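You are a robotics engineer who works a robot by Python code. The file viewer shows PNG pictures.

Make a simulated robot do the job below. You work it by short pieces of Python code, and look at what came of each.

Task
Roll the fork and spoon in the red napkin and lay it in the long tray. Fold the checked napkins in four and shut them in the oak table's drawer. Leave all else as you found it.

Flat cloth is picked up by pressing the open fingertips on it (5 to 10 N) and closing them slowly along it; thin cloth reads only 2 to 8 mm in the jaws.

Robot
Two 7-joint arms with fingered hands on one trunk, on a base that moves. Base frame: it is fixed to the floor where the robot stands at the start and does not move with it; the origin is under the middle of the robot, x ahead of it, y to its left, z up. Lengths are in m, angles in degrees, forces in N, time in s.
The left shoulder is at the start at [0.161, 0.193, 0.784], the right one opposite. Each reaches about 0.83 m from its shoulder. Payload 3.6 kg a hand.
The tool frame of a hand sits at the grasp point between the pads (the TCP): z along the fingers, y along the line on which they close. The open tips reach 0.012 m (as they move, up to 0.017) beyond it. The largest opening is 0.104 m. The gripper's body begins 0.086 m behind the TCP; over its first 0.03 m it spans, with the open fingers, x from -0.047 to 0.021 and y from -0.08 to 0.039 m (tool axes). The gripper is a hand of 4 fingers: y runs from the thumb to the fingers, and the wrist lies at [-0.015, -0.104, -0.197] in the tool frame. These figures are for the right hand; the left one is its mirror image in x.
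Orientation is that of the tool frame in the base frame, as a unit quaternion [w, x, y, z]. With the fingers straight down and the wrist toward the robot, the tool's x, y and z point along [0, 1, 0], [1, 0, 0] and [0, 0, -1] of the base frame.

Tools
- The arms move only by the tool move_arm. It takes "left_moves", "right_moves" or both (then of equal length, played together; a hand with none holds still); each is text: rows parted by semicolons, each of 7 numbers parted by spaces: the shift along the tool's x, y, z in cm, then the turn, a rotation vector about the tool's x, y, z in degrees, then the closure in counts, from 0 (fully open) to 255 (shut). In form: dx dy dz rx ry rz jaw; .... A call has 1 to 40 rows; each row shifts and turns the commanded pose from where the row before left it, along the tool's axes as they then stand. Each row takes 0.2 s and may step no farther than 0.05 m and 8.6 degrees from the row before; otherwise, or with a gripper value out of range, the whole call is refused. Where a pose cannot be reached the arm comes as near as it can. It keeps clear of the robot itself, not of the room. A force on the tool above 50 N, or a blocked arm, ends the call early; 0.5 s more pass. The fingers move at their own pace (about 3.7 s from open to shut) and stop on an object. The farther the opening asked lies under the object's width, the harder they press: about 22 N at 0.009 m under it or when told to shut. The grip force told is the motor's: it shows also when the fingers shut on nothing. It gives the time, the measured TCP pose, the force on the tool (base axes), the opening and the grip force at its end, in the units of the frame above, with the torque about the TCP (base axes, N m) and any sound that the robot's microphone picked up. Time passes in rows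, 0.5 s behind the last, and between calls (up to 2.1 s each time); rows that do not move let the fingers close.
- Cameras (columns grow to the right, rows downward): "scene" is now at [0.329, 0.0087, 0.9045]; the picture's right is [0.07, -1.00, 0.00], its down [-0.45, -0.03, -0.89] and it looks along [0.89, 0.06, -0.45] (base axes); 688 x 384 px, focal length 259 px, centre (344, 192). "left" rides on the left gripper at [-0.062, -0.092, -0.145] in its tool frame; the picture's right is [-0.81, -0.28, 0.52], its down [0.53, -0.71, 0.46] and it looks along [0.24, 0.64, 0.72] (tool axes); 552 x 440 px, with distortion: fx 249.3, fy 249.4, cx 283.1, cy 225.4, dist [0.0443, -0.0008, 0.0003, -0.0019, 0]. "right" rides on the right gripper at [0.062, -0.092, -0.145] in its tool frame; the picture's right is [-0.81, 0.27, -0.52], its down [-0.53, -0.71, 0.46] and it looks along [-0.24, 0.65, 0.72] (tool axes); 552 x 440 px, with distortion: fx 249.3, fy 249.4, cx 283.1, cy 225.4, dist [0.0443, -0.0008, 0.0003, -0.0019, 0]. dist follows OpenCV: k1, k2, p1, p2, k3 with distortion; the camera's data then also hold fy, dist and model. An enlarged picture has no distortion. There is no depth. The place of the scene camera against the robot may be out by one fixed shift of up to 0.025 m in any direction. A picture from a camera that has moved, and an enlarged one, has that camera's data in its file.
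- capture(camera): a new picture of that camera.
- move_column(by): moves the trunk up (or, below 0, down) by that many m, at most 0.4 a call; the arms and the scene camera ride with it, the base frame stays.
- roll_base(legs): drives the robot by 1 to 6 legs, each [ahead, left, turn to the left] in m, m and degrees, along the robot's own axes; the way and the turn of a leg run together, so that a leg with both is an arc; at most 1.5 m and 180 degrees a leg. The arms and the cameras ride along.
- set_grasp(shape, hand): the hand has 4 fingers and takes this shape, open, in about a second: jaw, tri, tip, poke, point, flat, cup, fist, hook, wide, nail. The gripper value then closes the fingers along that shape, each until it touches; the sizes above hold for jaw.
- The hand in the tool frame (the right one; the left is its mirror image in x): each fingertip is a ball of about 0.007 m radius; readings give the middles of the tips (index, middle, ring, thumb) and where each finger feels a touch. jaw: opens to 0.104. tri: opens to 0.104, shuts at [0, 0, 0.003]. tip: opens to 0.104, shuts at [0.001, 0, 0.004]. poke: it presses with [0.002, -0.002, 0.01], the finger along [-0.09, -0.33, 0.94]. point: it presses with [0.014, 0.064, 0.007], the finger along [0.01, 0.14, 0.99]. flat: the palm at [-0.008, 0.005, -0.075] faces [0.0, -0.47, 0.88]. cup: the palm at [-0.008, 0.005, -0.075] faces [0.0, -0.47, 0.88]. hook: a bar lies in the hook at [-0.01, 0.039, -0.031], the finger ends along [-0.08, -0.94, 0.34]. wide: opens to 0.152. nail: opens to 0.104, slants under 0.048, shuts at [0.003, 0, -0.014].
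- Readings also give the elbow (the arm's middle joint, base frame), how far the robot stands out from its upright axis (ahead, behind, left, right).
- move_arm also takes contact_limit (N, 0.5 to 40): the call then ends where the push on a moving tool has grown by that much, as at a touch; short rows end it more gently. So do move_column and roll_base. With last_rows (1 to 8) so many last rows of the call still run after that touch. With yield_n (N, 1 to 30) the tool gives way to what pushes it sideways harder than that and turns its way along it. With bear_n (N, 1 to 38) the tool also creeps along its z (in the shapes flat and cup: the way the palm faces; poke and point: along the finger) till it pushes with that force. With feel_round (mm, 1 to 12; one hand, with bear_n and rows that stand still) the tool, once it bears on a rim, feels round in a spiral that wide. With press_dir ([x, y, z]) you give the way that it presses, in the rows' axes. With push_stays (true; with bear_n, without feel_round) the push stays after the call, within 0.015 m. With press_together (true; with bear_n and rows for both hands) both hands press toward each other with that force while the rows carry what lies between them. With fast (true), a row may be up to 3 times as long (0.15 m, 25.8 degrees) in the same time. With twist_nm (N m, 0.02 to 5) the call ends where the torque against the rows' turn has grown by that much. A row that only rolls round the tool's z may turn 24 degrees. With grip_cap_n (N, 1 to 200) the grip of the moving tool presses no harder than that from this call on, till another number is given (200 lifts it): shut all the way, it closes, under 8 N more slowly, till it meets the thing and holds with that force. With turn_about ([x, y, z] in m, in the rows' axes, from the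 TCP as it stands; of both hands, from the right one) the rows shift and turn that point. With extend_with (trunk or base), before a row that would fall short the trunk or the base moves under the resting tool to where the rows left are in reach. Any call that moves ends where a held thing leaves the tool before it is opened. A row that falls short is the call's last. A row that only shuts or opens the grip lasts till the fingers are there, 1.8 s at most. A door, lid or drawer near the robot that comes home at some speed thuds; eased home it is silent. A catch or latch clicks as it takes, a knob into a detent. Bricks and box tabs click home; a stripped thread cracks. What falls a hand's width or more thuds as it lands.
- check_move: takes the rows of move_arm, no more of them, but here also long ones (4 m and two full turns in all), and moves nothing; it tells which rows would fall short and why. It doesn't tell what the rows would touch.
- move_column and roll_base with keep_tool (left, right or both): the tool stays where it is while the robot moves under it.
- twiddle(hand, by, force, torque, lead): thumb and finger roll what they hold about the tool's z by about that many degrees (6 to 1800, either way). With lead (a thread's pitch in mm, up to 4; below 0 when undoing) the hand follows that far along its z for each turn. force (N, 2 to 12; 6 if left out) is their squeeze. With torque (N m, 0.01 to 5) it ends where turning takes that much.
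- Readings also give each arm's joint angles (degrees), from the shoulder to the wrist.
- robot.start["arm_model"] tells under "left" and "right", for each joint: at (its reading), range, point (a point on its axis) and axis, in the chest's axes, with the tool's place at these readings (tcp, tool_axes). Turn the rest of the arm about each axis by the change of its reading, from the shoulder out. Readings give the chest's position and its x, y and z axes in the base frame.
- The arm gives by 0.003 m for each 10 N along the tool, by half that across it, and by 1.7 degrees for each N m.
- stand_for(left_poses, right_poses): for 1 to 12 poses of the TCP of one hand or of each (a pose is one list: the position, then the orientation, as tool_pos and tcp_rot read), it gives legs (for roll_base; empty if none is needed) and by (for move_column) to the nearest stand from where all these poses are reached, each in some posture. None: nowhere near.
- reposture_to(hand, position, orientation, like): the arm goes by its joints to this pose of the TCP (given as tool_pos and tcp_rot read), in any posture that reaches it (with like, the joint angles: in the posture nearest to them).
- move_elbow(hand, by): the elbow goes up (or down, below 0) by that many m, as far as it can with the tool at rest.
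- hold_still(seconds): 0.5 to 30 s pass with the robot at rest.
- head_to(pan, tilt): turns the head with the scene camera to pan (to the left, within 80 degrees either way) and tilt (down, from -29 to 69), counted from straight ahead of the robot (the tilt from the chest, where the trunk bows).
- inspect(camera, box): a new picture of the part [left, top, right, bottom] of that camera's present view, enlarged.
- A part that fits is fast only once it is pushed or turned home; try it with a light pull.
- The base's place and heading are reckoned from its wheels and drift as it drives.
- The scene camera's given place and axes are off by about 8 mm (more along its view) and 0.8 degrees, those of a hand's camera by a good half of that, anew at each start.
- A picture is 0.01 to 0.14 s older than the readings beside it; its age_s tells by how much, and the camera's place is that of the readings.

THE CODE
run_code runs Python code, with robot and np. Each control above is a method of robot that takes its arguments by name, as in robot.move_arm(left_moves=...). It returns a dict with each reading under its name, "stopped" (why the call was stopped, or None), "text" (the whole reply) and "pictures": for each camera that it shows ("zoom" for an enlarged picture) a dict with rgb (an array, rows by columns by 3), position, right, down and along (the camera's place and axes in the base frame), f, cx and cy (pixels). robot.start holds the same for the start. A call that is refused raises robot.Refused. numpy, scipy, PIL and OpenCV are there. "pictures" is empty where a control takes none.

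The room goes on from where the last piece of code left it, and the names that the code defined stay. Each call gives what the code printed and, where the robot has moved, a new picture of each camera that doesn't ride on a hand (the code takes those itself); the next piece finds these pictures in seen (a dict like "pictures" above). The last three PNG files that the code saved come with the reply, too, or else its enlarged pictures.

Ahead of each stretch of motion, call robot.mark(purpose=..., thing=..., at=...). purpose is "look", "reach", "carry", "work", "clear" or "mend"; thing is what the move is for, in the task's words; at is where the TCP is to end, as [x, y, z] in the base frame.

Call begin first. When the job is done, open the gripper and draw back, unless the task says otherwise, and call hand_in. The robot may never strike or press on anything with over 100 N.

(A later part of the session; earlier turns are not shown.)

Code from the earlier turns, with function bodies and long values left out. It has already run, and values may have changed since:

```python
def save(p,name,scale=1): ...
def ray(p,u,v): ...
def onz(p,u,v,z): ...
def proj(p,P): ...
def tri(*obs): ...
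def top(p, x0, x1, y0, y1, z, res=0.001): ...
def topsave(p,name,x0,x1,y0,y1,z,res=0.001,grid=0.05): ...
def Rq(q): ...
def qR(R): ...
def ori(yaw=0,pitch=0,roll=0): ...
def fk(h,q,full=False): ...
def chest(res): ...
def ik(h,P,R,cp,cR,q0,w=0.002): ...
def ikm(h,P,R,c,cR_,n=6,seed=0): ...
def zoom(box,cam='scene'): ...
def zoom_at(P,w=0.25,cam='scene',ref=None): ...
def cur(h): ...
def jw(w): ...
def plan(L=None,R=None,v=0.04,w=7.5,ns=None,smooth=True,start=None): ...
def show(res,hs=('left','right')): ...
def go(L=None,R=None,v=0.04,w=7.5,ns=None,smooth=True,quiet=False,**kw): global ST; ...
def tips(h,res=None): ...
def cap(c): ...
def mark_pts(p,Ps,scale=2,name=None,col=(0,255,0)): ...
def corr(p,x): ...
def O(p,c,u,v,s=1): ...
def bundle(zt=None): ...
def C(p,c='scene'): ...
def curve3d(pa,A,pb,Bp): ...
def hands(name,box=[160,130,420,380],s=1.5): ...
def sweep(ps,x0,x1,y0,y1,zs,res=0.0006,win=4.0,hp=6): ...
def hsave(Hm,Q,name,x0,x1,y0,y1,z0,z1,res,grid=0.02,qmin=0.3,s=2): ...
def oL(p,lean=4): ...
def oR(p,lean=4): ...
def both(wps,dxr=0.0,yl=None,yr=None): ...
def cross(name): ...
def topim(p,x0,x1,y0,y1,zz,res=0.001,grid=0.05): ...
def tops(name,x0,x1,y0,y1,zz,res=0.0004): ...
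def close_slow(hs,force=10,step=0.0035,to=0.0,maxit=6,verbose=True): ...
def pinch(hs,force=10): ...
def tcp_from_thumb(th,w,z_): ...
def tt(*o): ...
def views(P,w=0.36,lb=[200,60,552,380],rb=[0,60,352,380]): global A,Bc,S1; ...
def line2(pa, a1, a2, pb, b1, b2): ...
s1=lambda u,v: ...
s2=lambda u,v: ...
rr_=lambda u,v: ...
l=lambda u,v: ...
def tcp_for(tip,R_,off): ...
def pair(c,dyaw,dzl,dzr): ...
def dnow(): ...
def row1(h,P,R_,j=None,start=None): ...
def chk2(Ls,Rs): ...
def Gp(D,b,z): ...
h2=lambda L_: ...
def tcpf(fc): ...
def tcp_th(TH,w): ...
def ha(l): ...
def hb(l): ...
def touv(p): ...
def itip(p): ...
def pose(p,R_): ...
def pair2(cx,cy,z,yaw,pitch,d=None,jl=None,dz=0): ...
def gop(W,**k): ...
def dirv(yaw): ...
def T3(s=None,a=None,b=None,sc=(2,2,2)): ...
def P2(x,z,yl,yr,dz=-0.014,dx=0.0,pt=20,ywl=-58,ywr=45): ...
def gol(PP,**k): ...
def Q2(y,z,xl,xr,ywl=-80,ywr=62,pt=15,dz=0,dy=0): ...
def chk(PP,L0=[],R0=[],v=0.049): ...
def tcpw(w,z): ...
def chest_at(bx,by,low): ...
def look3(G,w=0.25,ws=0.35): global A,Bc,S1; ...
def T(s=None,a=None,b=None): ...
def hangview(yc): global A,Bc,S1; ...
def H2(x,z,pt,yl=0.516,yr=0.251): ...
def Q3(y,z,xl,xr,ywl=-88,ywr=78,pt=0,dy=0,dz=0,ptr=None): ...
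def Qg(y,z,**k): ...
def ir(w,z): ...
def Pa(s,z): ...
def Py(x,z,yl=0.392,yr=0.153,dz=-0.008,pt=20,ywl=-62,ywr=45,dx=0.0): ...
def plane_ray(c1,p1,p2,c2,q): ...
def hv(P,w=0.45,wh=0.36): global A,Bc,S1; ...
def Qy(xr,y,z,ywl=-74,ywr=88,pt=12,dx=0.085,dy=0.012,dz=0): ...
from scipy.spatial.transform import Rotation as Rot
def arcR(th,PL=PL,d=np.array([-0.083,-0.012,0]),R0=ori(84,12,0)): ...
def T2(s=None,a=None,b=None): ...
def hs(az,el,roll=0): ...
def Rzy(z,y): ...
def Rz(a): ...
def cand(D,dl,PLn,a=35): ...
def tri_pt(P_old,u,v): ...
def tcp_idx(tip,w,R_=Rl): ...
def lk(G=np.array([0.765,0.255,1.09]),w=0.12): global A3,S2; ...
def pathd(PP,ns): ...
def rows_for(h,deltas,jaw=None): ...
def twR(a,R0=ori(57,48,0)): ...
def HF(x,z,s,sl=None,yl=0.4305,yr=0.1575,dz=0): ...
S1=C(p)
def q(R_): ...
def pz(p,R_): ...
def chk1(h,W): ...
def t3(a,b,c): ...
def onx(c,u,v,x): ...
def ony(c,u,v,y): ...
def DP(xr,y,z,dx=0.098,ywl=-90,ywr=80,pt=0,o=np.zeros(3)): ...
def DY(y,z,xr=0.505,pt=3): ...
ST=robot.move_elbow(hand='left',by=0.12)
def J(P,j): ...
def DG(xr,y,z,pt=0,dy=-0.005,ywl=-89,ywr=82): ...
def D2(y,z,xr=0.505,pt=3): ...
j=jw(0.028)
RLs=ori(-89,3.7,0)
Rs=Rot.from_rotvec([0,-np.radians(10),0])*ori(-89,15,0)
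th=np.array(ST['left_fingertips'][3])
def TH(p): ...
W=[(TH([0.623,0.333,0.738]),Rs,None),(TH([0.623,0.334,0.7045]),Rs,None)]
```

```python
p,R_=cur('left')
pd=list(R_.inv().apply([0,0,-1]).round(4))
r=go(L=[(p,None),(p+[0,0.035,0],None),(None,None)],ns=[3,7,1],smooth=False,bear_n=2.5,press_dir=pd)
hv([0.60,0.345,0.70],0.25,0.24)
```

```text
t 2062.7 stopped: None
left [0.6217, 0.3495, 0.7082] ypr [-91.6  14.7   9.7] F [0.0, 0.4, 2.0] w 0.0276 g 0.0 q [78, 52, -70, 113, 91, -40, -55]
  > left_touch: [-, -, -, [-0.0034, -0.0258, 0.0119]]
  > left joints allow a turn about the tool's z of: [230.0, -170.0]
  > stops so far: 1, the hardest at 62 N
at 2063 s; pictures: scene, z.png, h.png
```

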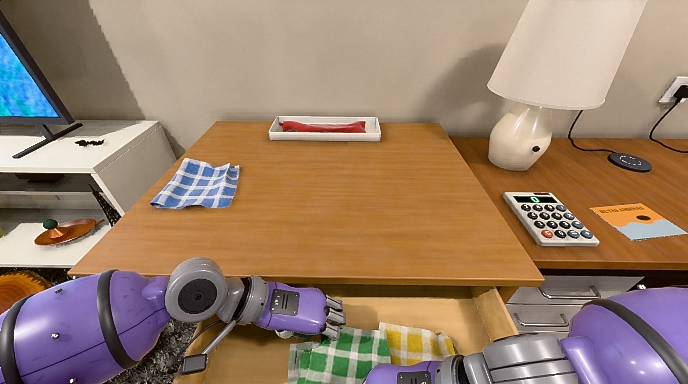

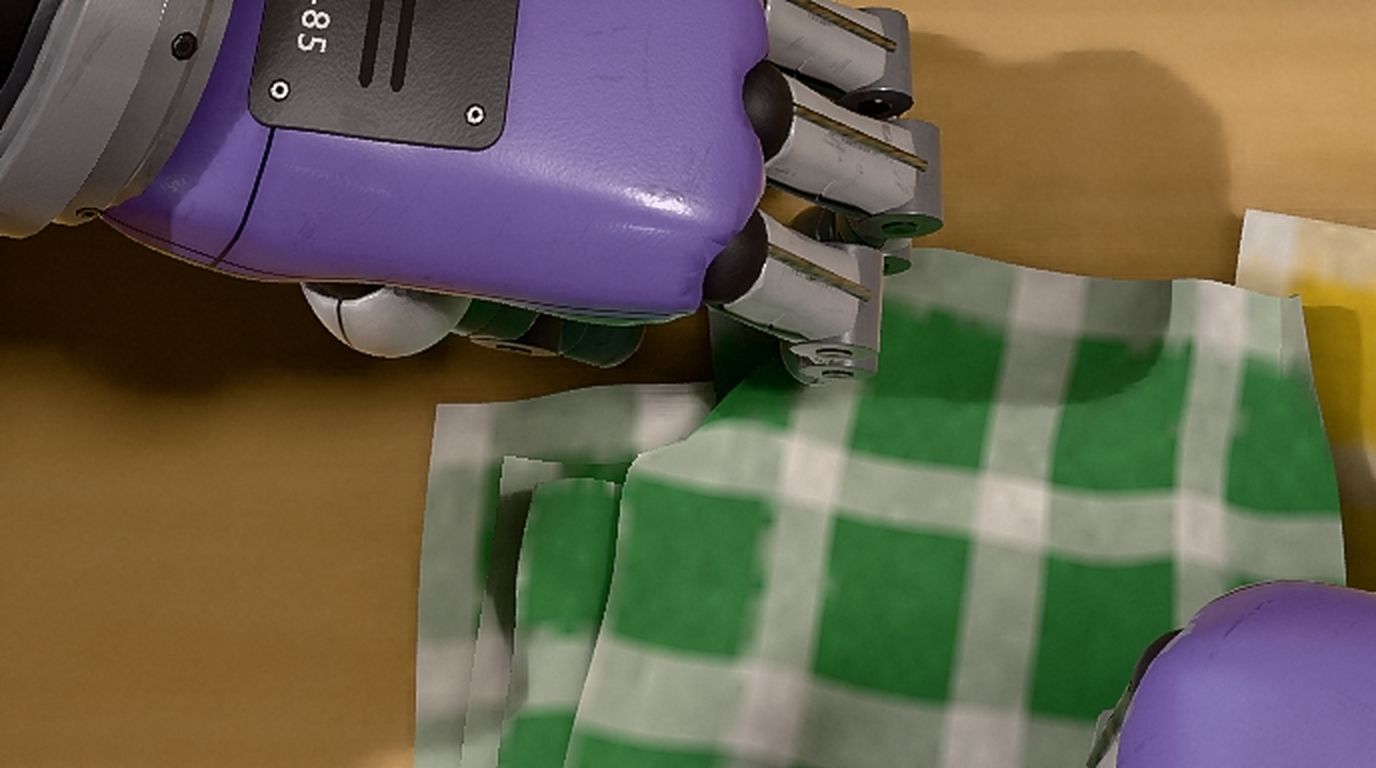

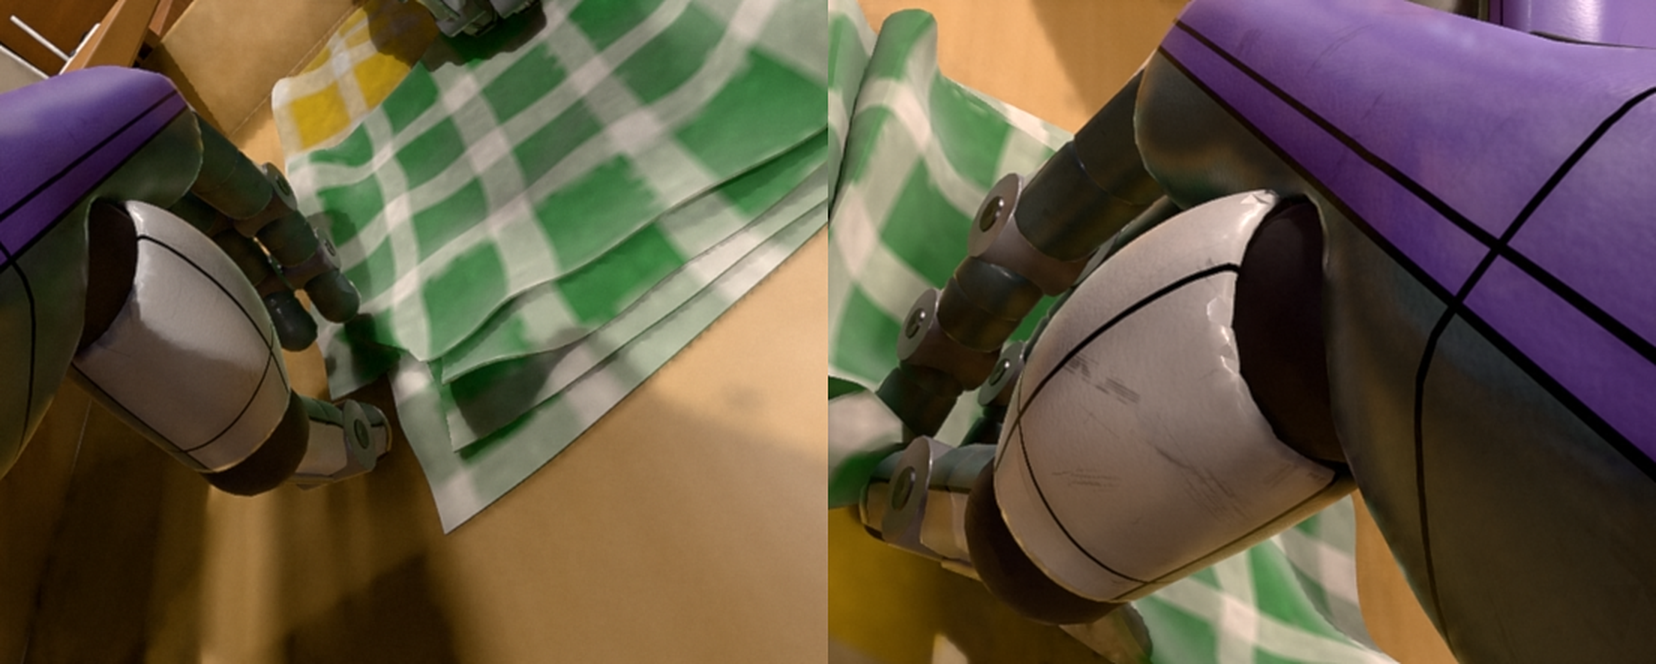

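```python
robot.mark(purpose='mend',thing='green checked napkin',at=[0.6217,0.311,0.709])
W=[((0.6217,0.345,0.73),Rs,None),((0.6205,0.312,0.732),Rs,None),((0.6205,0.309,0.7105),Rs,None)]
r=go(L=W,ns=[2,2,4],quiet=True)
r=go(L=[(None,None)],ns=[5],bear_n=3.5,press_dir=pd); print(tips('left'))
hv([0.60,0.335,0.70],0.25,0.24)
```

```text
t 2066.0 stopped: None
left [0.6207, 0.309, 0.7083] ypr [-91.9  15.   10.5] F [0.2, 0.7, 3.1] w 0.0279 g 0.0 q [79, 46, -71, 113, 82, -39, -46]
  > left_mean force: [0.16, 0.71, 2.48]
  > right_mean force: [0.13, -0.8, 0.64]
  > left joints allow a turn about the tool's z of: [240.0, -160.0]
  > stops so far: 1, the hardest at 62 N
[[0.6145 0.2879 0.7086]
 [0.6319 0.2882 0.7112]
 [0.6485 0.288  0.719 ]
 [0.6213 0.3289 0.699 ]]
at 2066 s; pictures: scene, z.png, h.png
```

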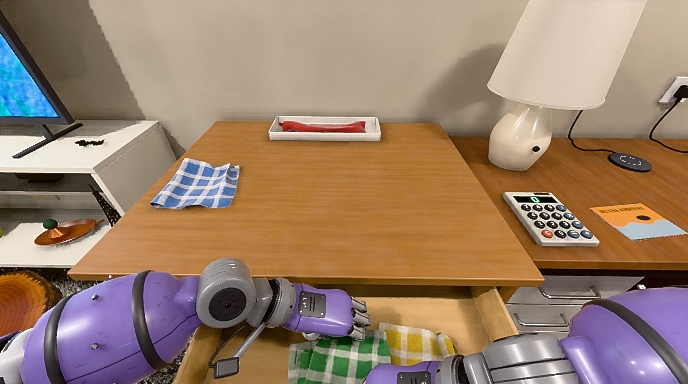

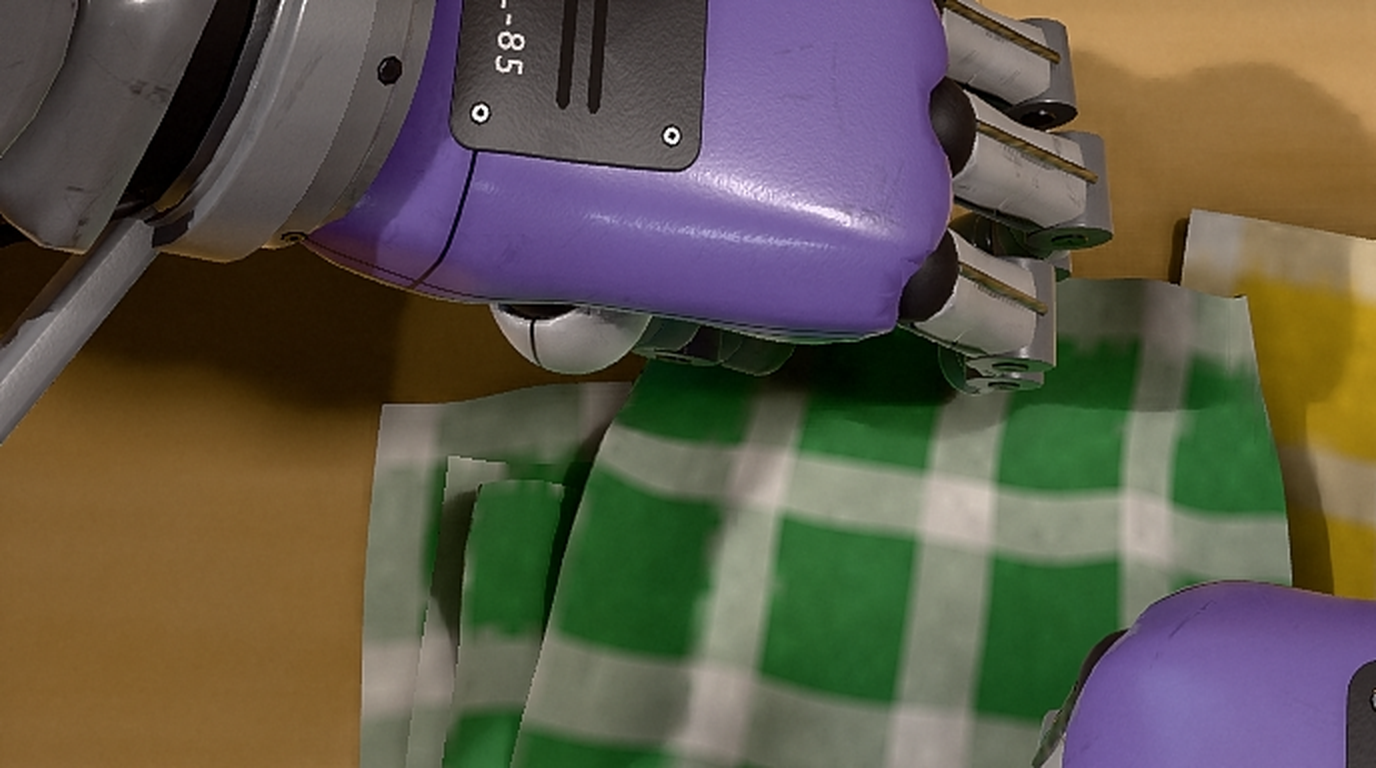

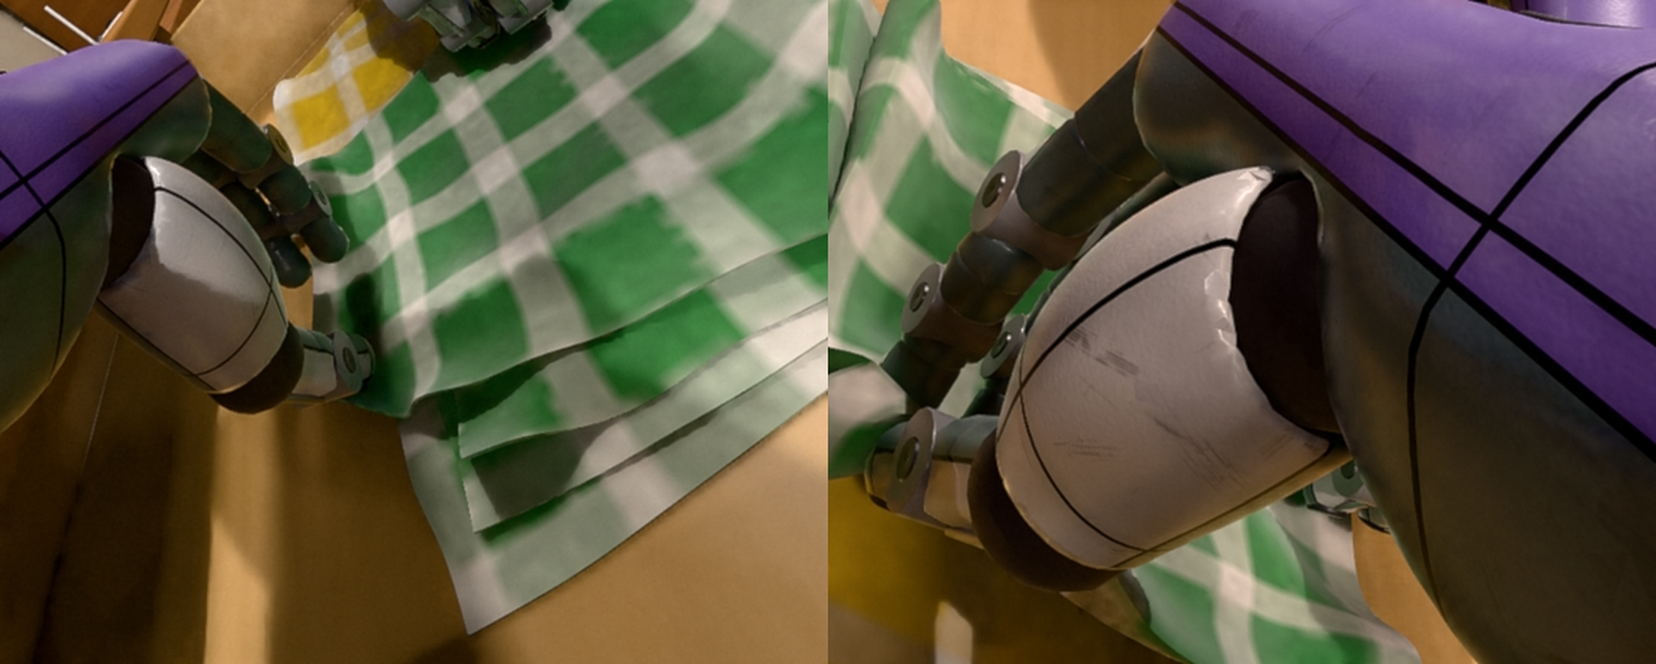

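```python
robot.mark(purpose='work',thing='green checked napkin',at=[0.6207,0.342,0.708])
p,R_=cur('left')
r=go(L=[(p+[0,0.033,0],None),(None,None)],ns=[7,1],smooth=False,bear_n=3.5,press_dir=pd)
hv([0.58,0.335,0.70],0.28,0.26)
```

```text
t 2068.1 stopped: None
left [0.6206, 0.3406, 0.7086] ypr [-91.7  15.1  10.5] F [-0.6, -1.6, 5.1] w 0.0267 g 0.0 q [77, 51, -69, 113, 89, -39, -54]
  > left_touch: [-, -, -, [-0.0036, -0.0247, 0.0129]]
  > left joints allow a turn about the tool's z of: [230.0, -170.0]
  > stops so far: 1, the hardest at 62 N
at 2068 s; pictures: scene, z.png, h.png
```

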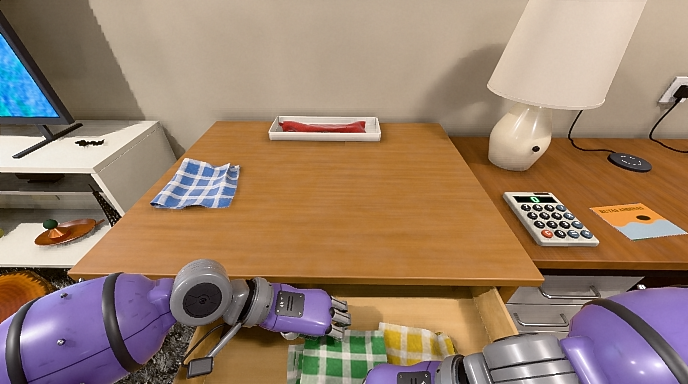

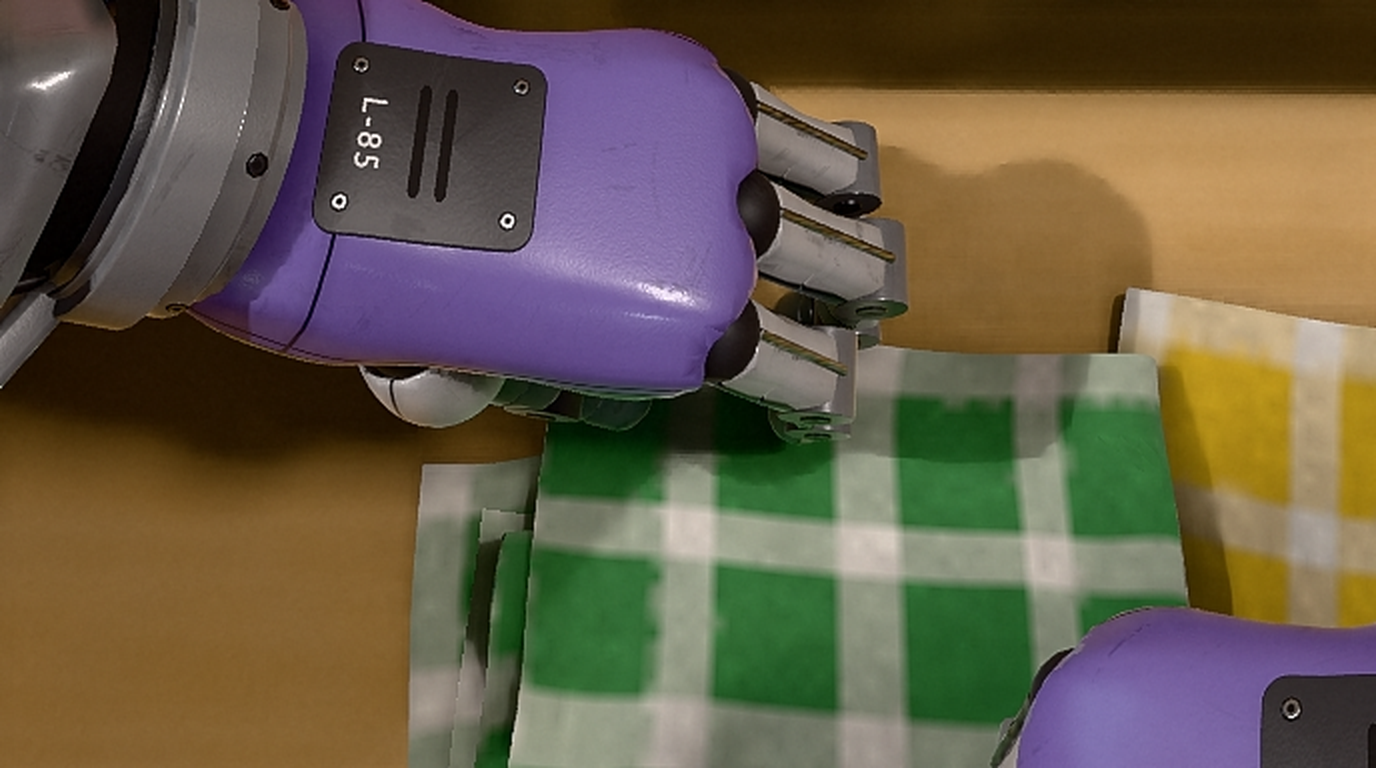

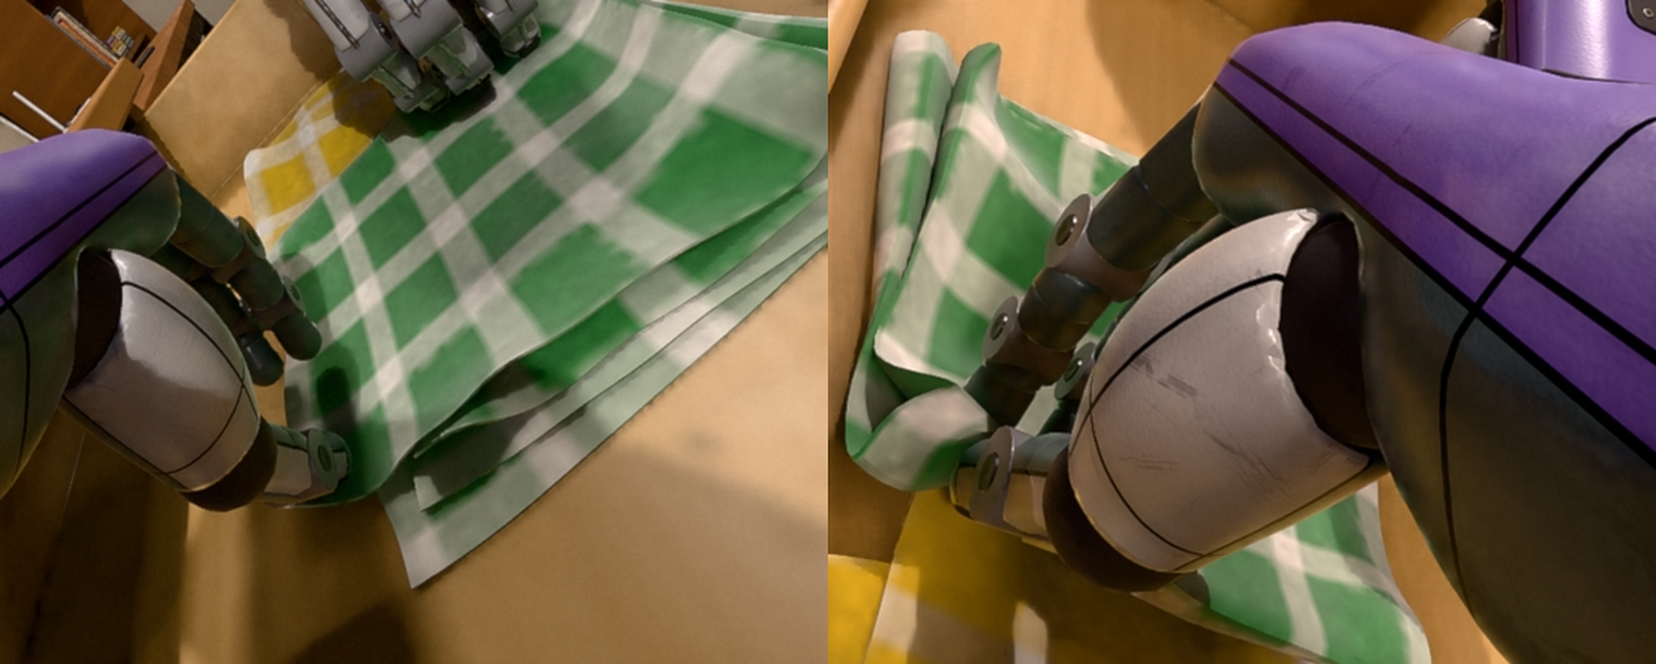

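```python
p=zoom_at([0.93,0.645,0.805],0.28); save(p,'z.png',2); S1=C(p)
topsave(p if 'rgb' in p else S1,'t.png',0.78,1.08,0.5,0.8,0.803,0.0004)
```

```text
at 2068 s; pictures: z.png, t.png
```

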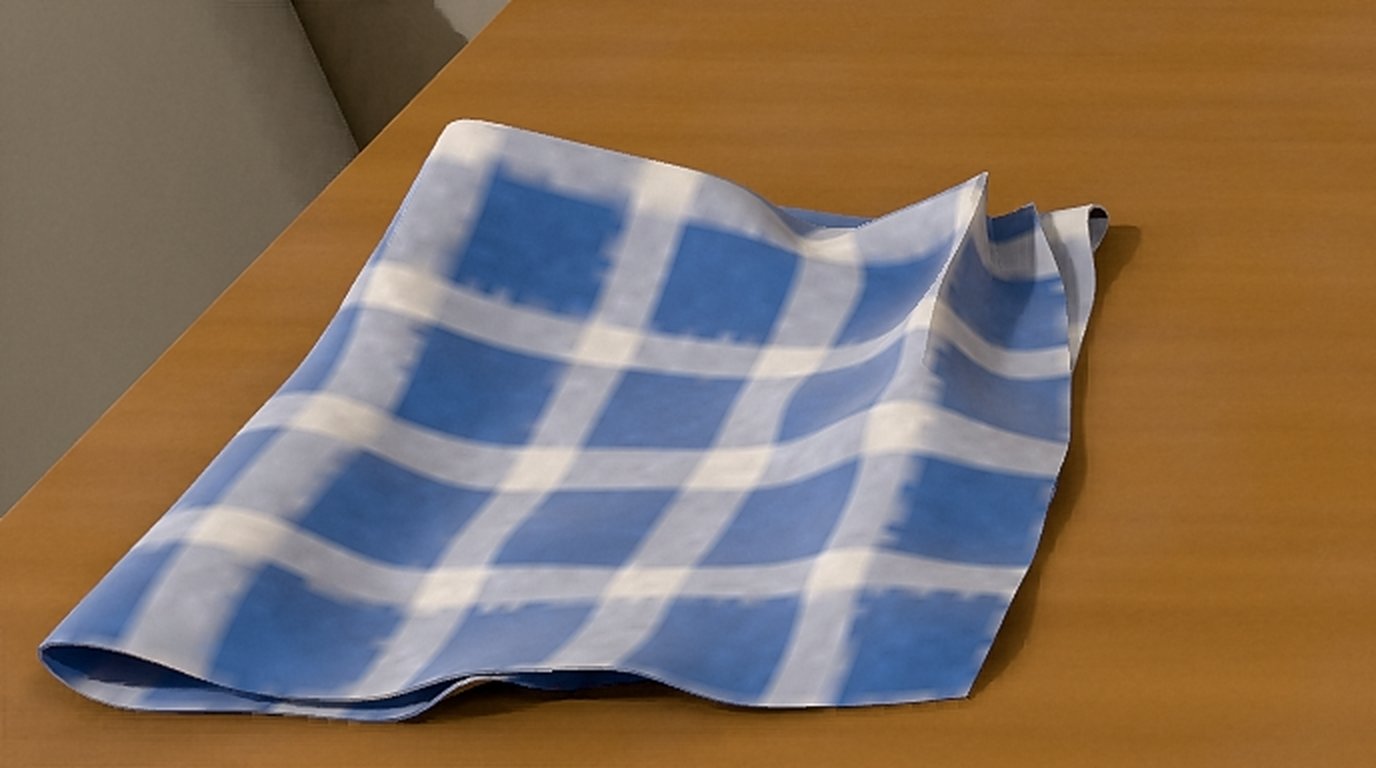

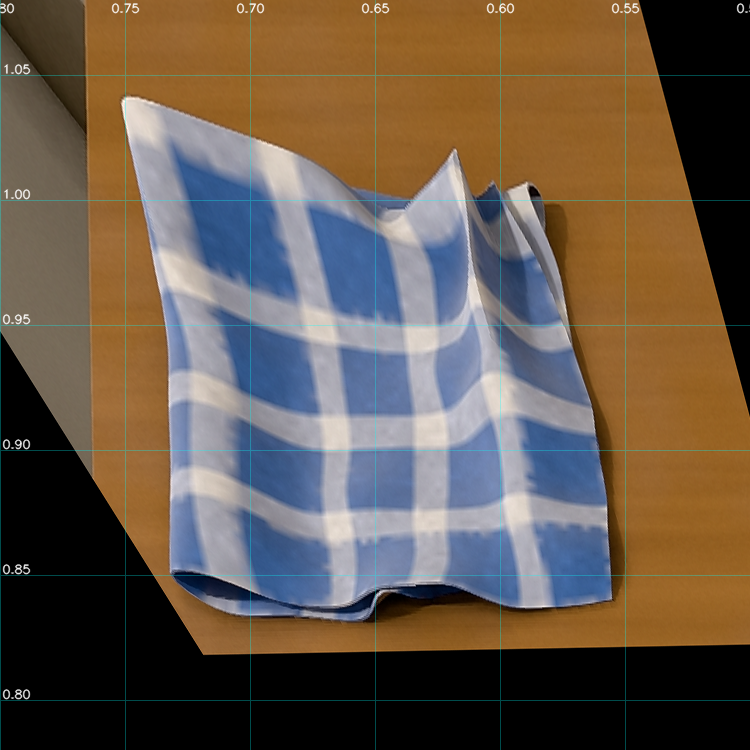

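```python
robot.mark(purpose='clear',thing='green checked napkin',at=[0.515,0.245,0.75])
j=jw(0.028); RR3=ori(82,3,0)
PP=[(((0.6206,0.3406,0.716),Rs,None),((0.5005,0.248,0.716),RR3,jw(0.012))),
    (((0.619,0.341,0.735),Rs,None),((0.501,0.243,0.718),RR3,j)),
    (((0.618,0.343,0.75),Rs,None),((0.502,0.243,0.72),RR3,j)),
    (((0.616,0.36,0.785),Rot.from_rotvec([0,-np.radians(6),0])*ori(-87,10,0),None),((0.518,0.245,0.748),RR3,j))]
RB=ori(-40,0,0); jb=jw(0.06)
P2=[(((0.635,0.42,0.85),ori(-80,5,0),None),((0.555,0.26,0.79),RR3,j)),
    (((0.76,0.55,0.885),ori(-58,2,0),jb),((0.61,0.29,0.85),RR3,jw(0.042))),
    (((0.893,0.642,0.865),RB,jb),((0.64,0.31,0.87),ori(82,0,0),jw(0.042)))]
print(chk(PP+P2+[(((0.893,0.642,0.812),RB,jb),(None,None,None)),(((0.738,0.512,0.812),RB,jb),(None,None,None))]))
```

```text
every row is in reach
at 2068 s; pictures: scene
```

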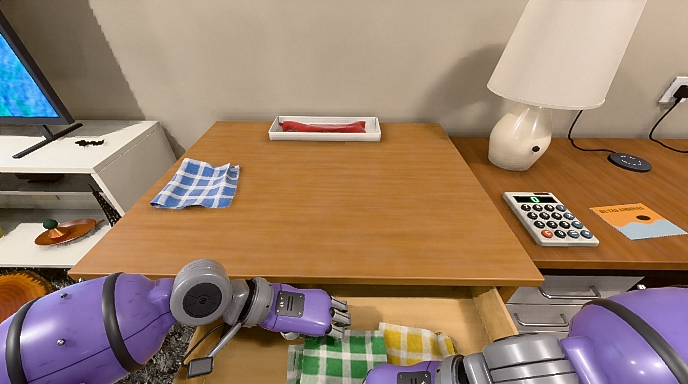

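```python
r=gol(PP,ns=[2,3,2,3],quiet=True)
robot.mark(purpose='reach',thing='blue checked napkin',at=[0.893,0.642,0.865])
r=gol(P2,ns=[3,5,5])
print(ST['left_elbow'],ST['right_elbow'])
p=zoom_at([0.90,0.645,0.81],0.3); save(p,'z.png',2); S1=C(p)
a=zoom_at([0.91,0.645,0.805],0.3,'left'); save(a,'l.png',2); A2=C(a,'left')
b=cap('right'); save(b,'r.png',2)
```

```text
t 2073.8 stopped: None
left [0.8939, 0.6403, 0.8655] ypr [-40.2   0.1  -0. ] F [0.7, 0.2, 0.9] w 0.0596 g 0.0 q [116, 35, -59, 32, 92, -73, -50]
right [0.6398, 0.3086, 0.8709] ypr [82.   0.3 -0.3] F [-0.1, -0.8, 0.6] w 0.0423 g 0.1 q [143, 38, -111, 116, 105, -39, -10]
  > left joints allow a turn about the tool's z of: [0.0, -120.0]
  > right joints allow a turn about the tool's z of: [10.0, -170.0]
  > stops so far: 1, the hardest at 62 N
[0.543, 0.654, 1.037] [0.541, -0.062, 1.134]
at 2074 s; pictures: scene, z.png, l.png, r.png
```

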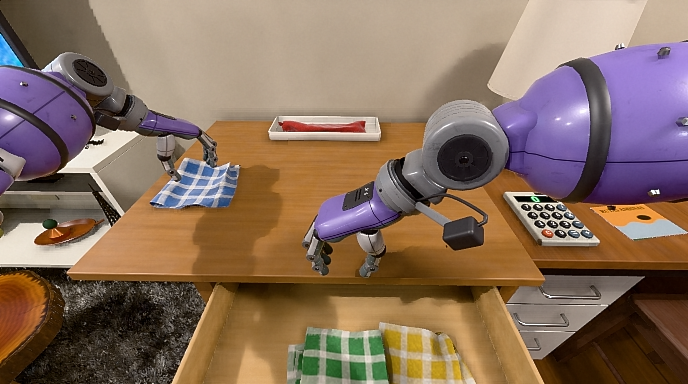

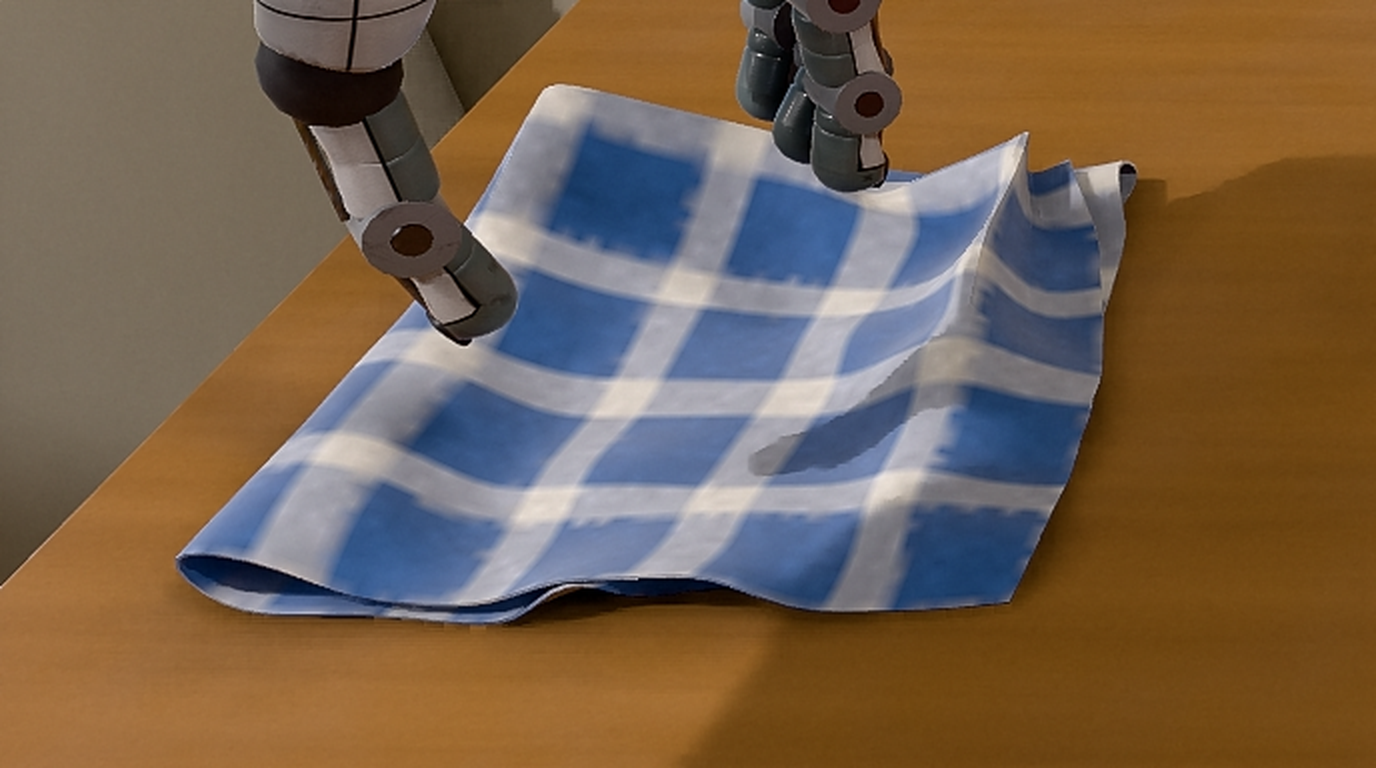

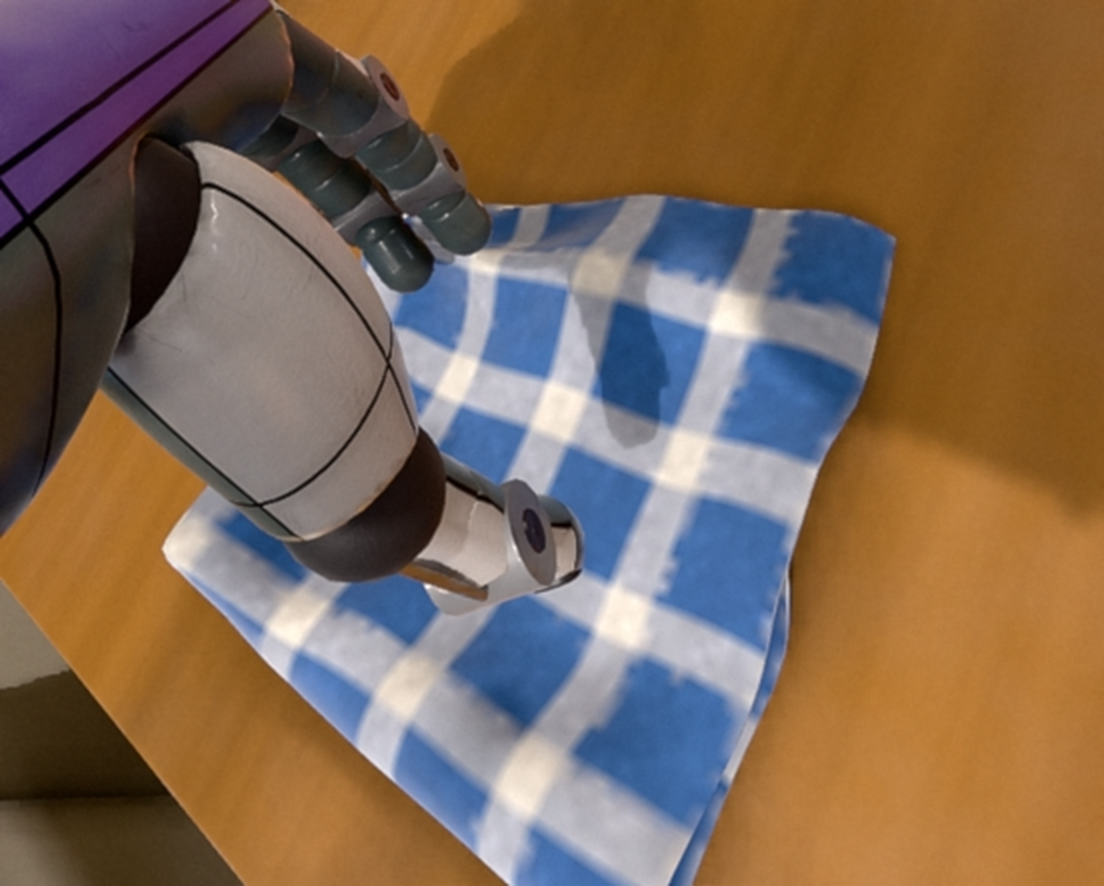

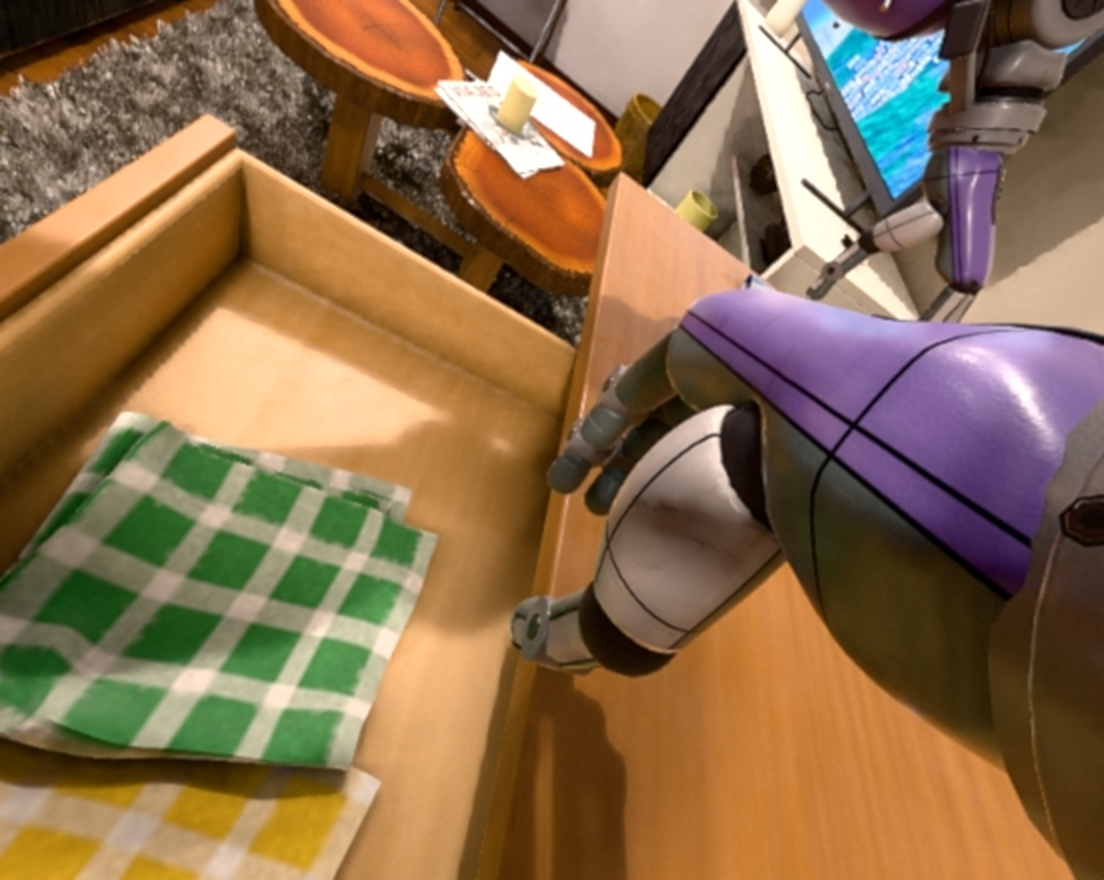

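```python
def TT(s,a): return tt((S1,s[0]/2,s[1]/2),(A2,a[0]/2,a[1]/2))
for s,a in [((355,455),(535,780)),((440,350),(400,685)),((505,235),(295,622)),((555,90),(170,545)),((1010,600),(895,240)),((540,515),(625,622)),((895,490),(738,312)),((955,365),(603,270))]:
    print(s,TT(s,a))
print(tips('left'))
```

```text
(355, 455) ([0.8699, 0.7112, 0.8151], [0.0003, 0.0003])
(440, 350) ([0.9111, 0.7148, 0.8134], [0.0009, 0.0009])
(505, 235) ([0.9464, 0.7168, 0.8197], [0.0002, 0.0002])
(555, 90) ([0.9843, 0.7171, 0.8369], [0.0006, 0.0006])
(1010, 600) ([0.8456, 0.5667, 0.7985], [0.0001, 0.0001])
(540, 515) ([0.8707, 0.6769, 0.7996], [0.001, 0.001])
(895, 490) ([0.8715, 0.5984, 0.807], [0.0006, 0.0006])
(955, 365) ([0.9099, 0.599, 0.8117], [0.0006, 0.0006])
[[0.9189 0.612  0.8616]
 [0.9294 0.6248 0.8616]
 [0.9406 0.6371 0.865 ]
 [0.8651 0.6643 0.8623]]
at 2074 s; pictures: none, as the robot has not moved
```

```python
robot.mark(purpose='reach',thing='blue checked napkin',at=[0.893,0.645,0.814])
r=go(L=[((0.893,0.645,0.817),RB,jb)],ns=[5],quiet=True)
r=go(L=[(None,None)],ns=[5],bear_n=4.5)
print(tips('left'))
p=zoom_at([0.90,0.645,0.81],0.3); save(p,'z.png',2); S1=C(p)
```

```text
t 2076.5 stopped: None
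left [0.8935, 0.6452, 0.8136] ypr [-40.2   0.3   0. ] F [0.2, -0.2, 4.4] w 0.0596 g 0.1 q [111, 34, -57, 28, 92, -69, -56]
  > left_mean force: [0.36, 0.25, 1.88]
  > right_mean force: [0.04, -1.12, 0.36]
  > left joints allow a turn about the tool's z of: [0.0, -120.0]
  > stops so far: 1, the hardest at 62 N
[[0.9185 0.6168 0.8098]
 [0.929  0.6297 0.8098]
 [0.9402 0.642  0.8133]
 [0.8647 0.6692 0.8103]]
at 2076 s; pictures: scene, z.png
```

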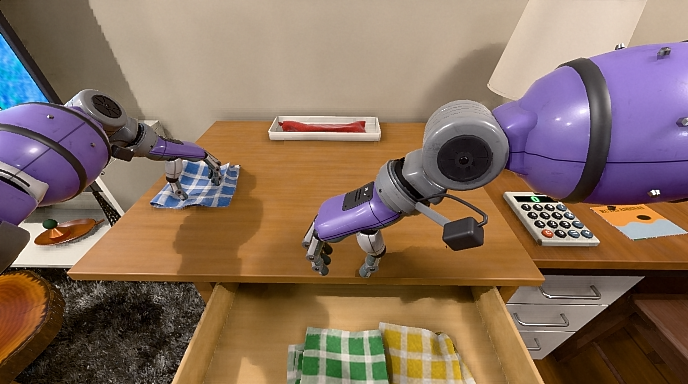

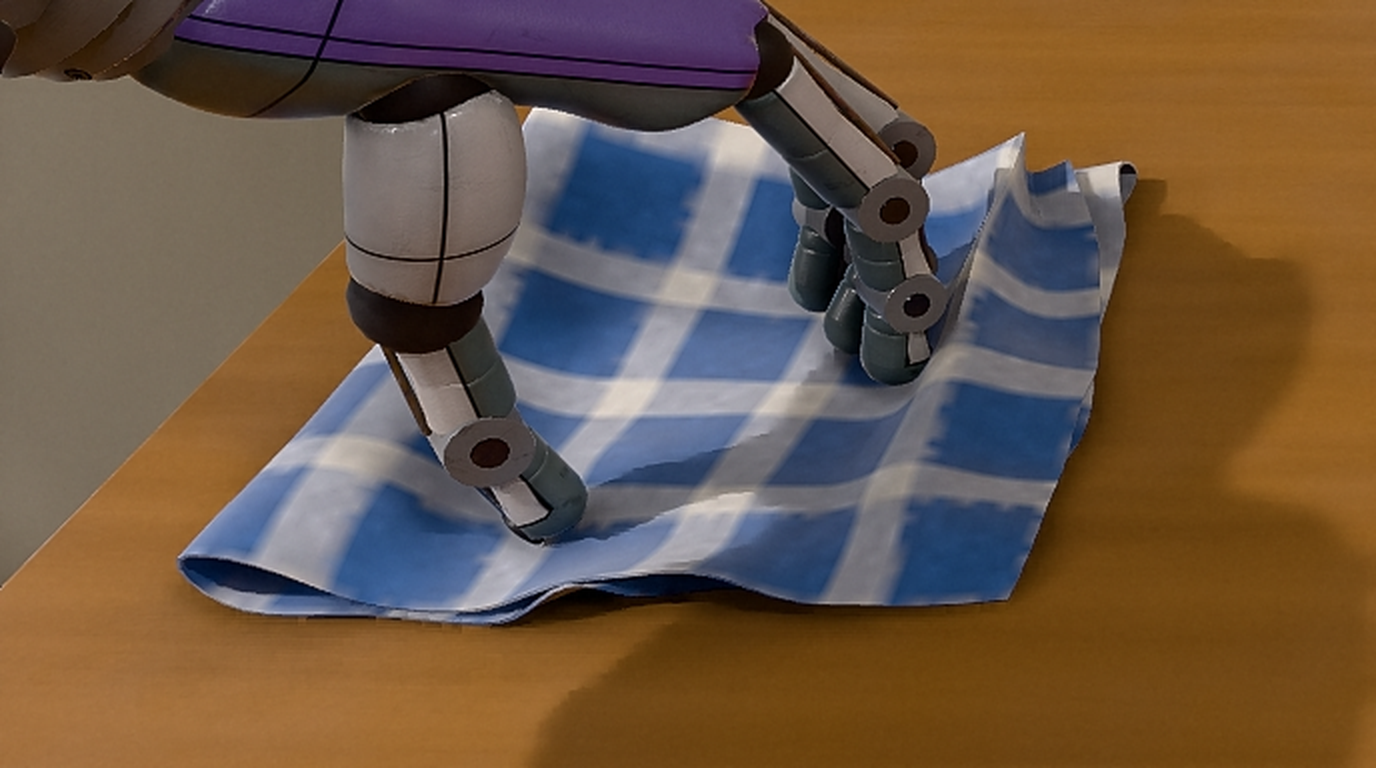

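```python
robot.mark(purpose='carry',thing='blue checked napkin',at=[0.735,0.51,0.8136])
p0,_=cur('left'); dB=np.array([-0.158,-0.135,0])
r=go(L=[(p0+dB*0.2,None)],ns=[5],smooth=False,bear_n=4.5)
p=zoom_at(np.array([0.90,0.645,0.81])+dB*0.2,0.3); save(p,'z.png',2); S1=C(p)
```

```text
t 2078.0 stopped: None
left [0.8624, 0.6184, 0.813] ypr [-40.1   0.2   0.2] F [1.2, 0.7, 3.9] w 0.058 g 0.0 q [104, 45, -57, 56, 90, -66, -39]
  > left joints allow a turn about the tool's z of: [20.0, -140.0]
  > stops so far: 1, the hardest at 62 N
at 2078 s; pictures: scene, z.png
```

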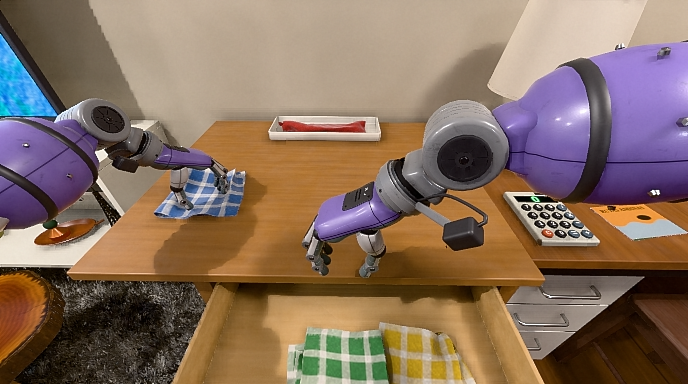

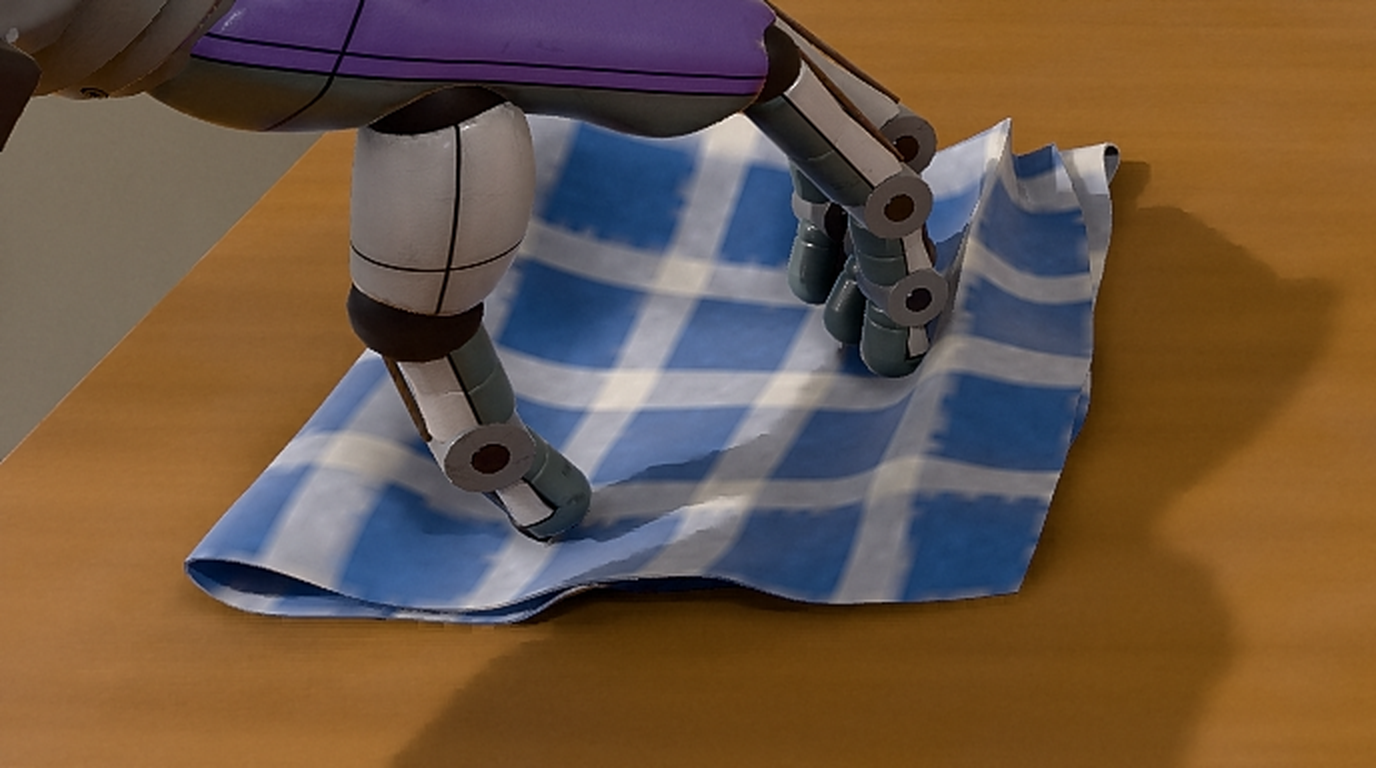

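```python
p1,_=cur('left'); tgt=p0+dB; tgt[2]=p1[2]
r=go(L=[(tgt,None)],ns=[14],smooth=False,bear_n=4.5)
print(ST['left_elbow'])
p=zoom_at(np.array([0.91,0.645,0.81])+dB,0.3); save(p,'z.png',2); S1=C(p)
a=zoom_at(np.array([0.91,0.645,0.805])+dB,0.3,'left'); save(a,'l.png',2); A2=C(a,'left')
```

```text
t 2081.6 stopped: None
left [0.7352, 0.5097, 0.8135] ypr [-40.1   0.1   0.2] F [1.2, 1.5, 5.6] w 0.0608 g 0.1 q [92, 61, -58, 108, 76, -60, 0]
  > left joints allow a turn about the tool's z of: [170.0, -160.0]
  > stops so far: 1, the hardest at 62 N
[0.428, 0.752, 0.981]
at 2082 s; pictures: scene, z.png, l.png
```

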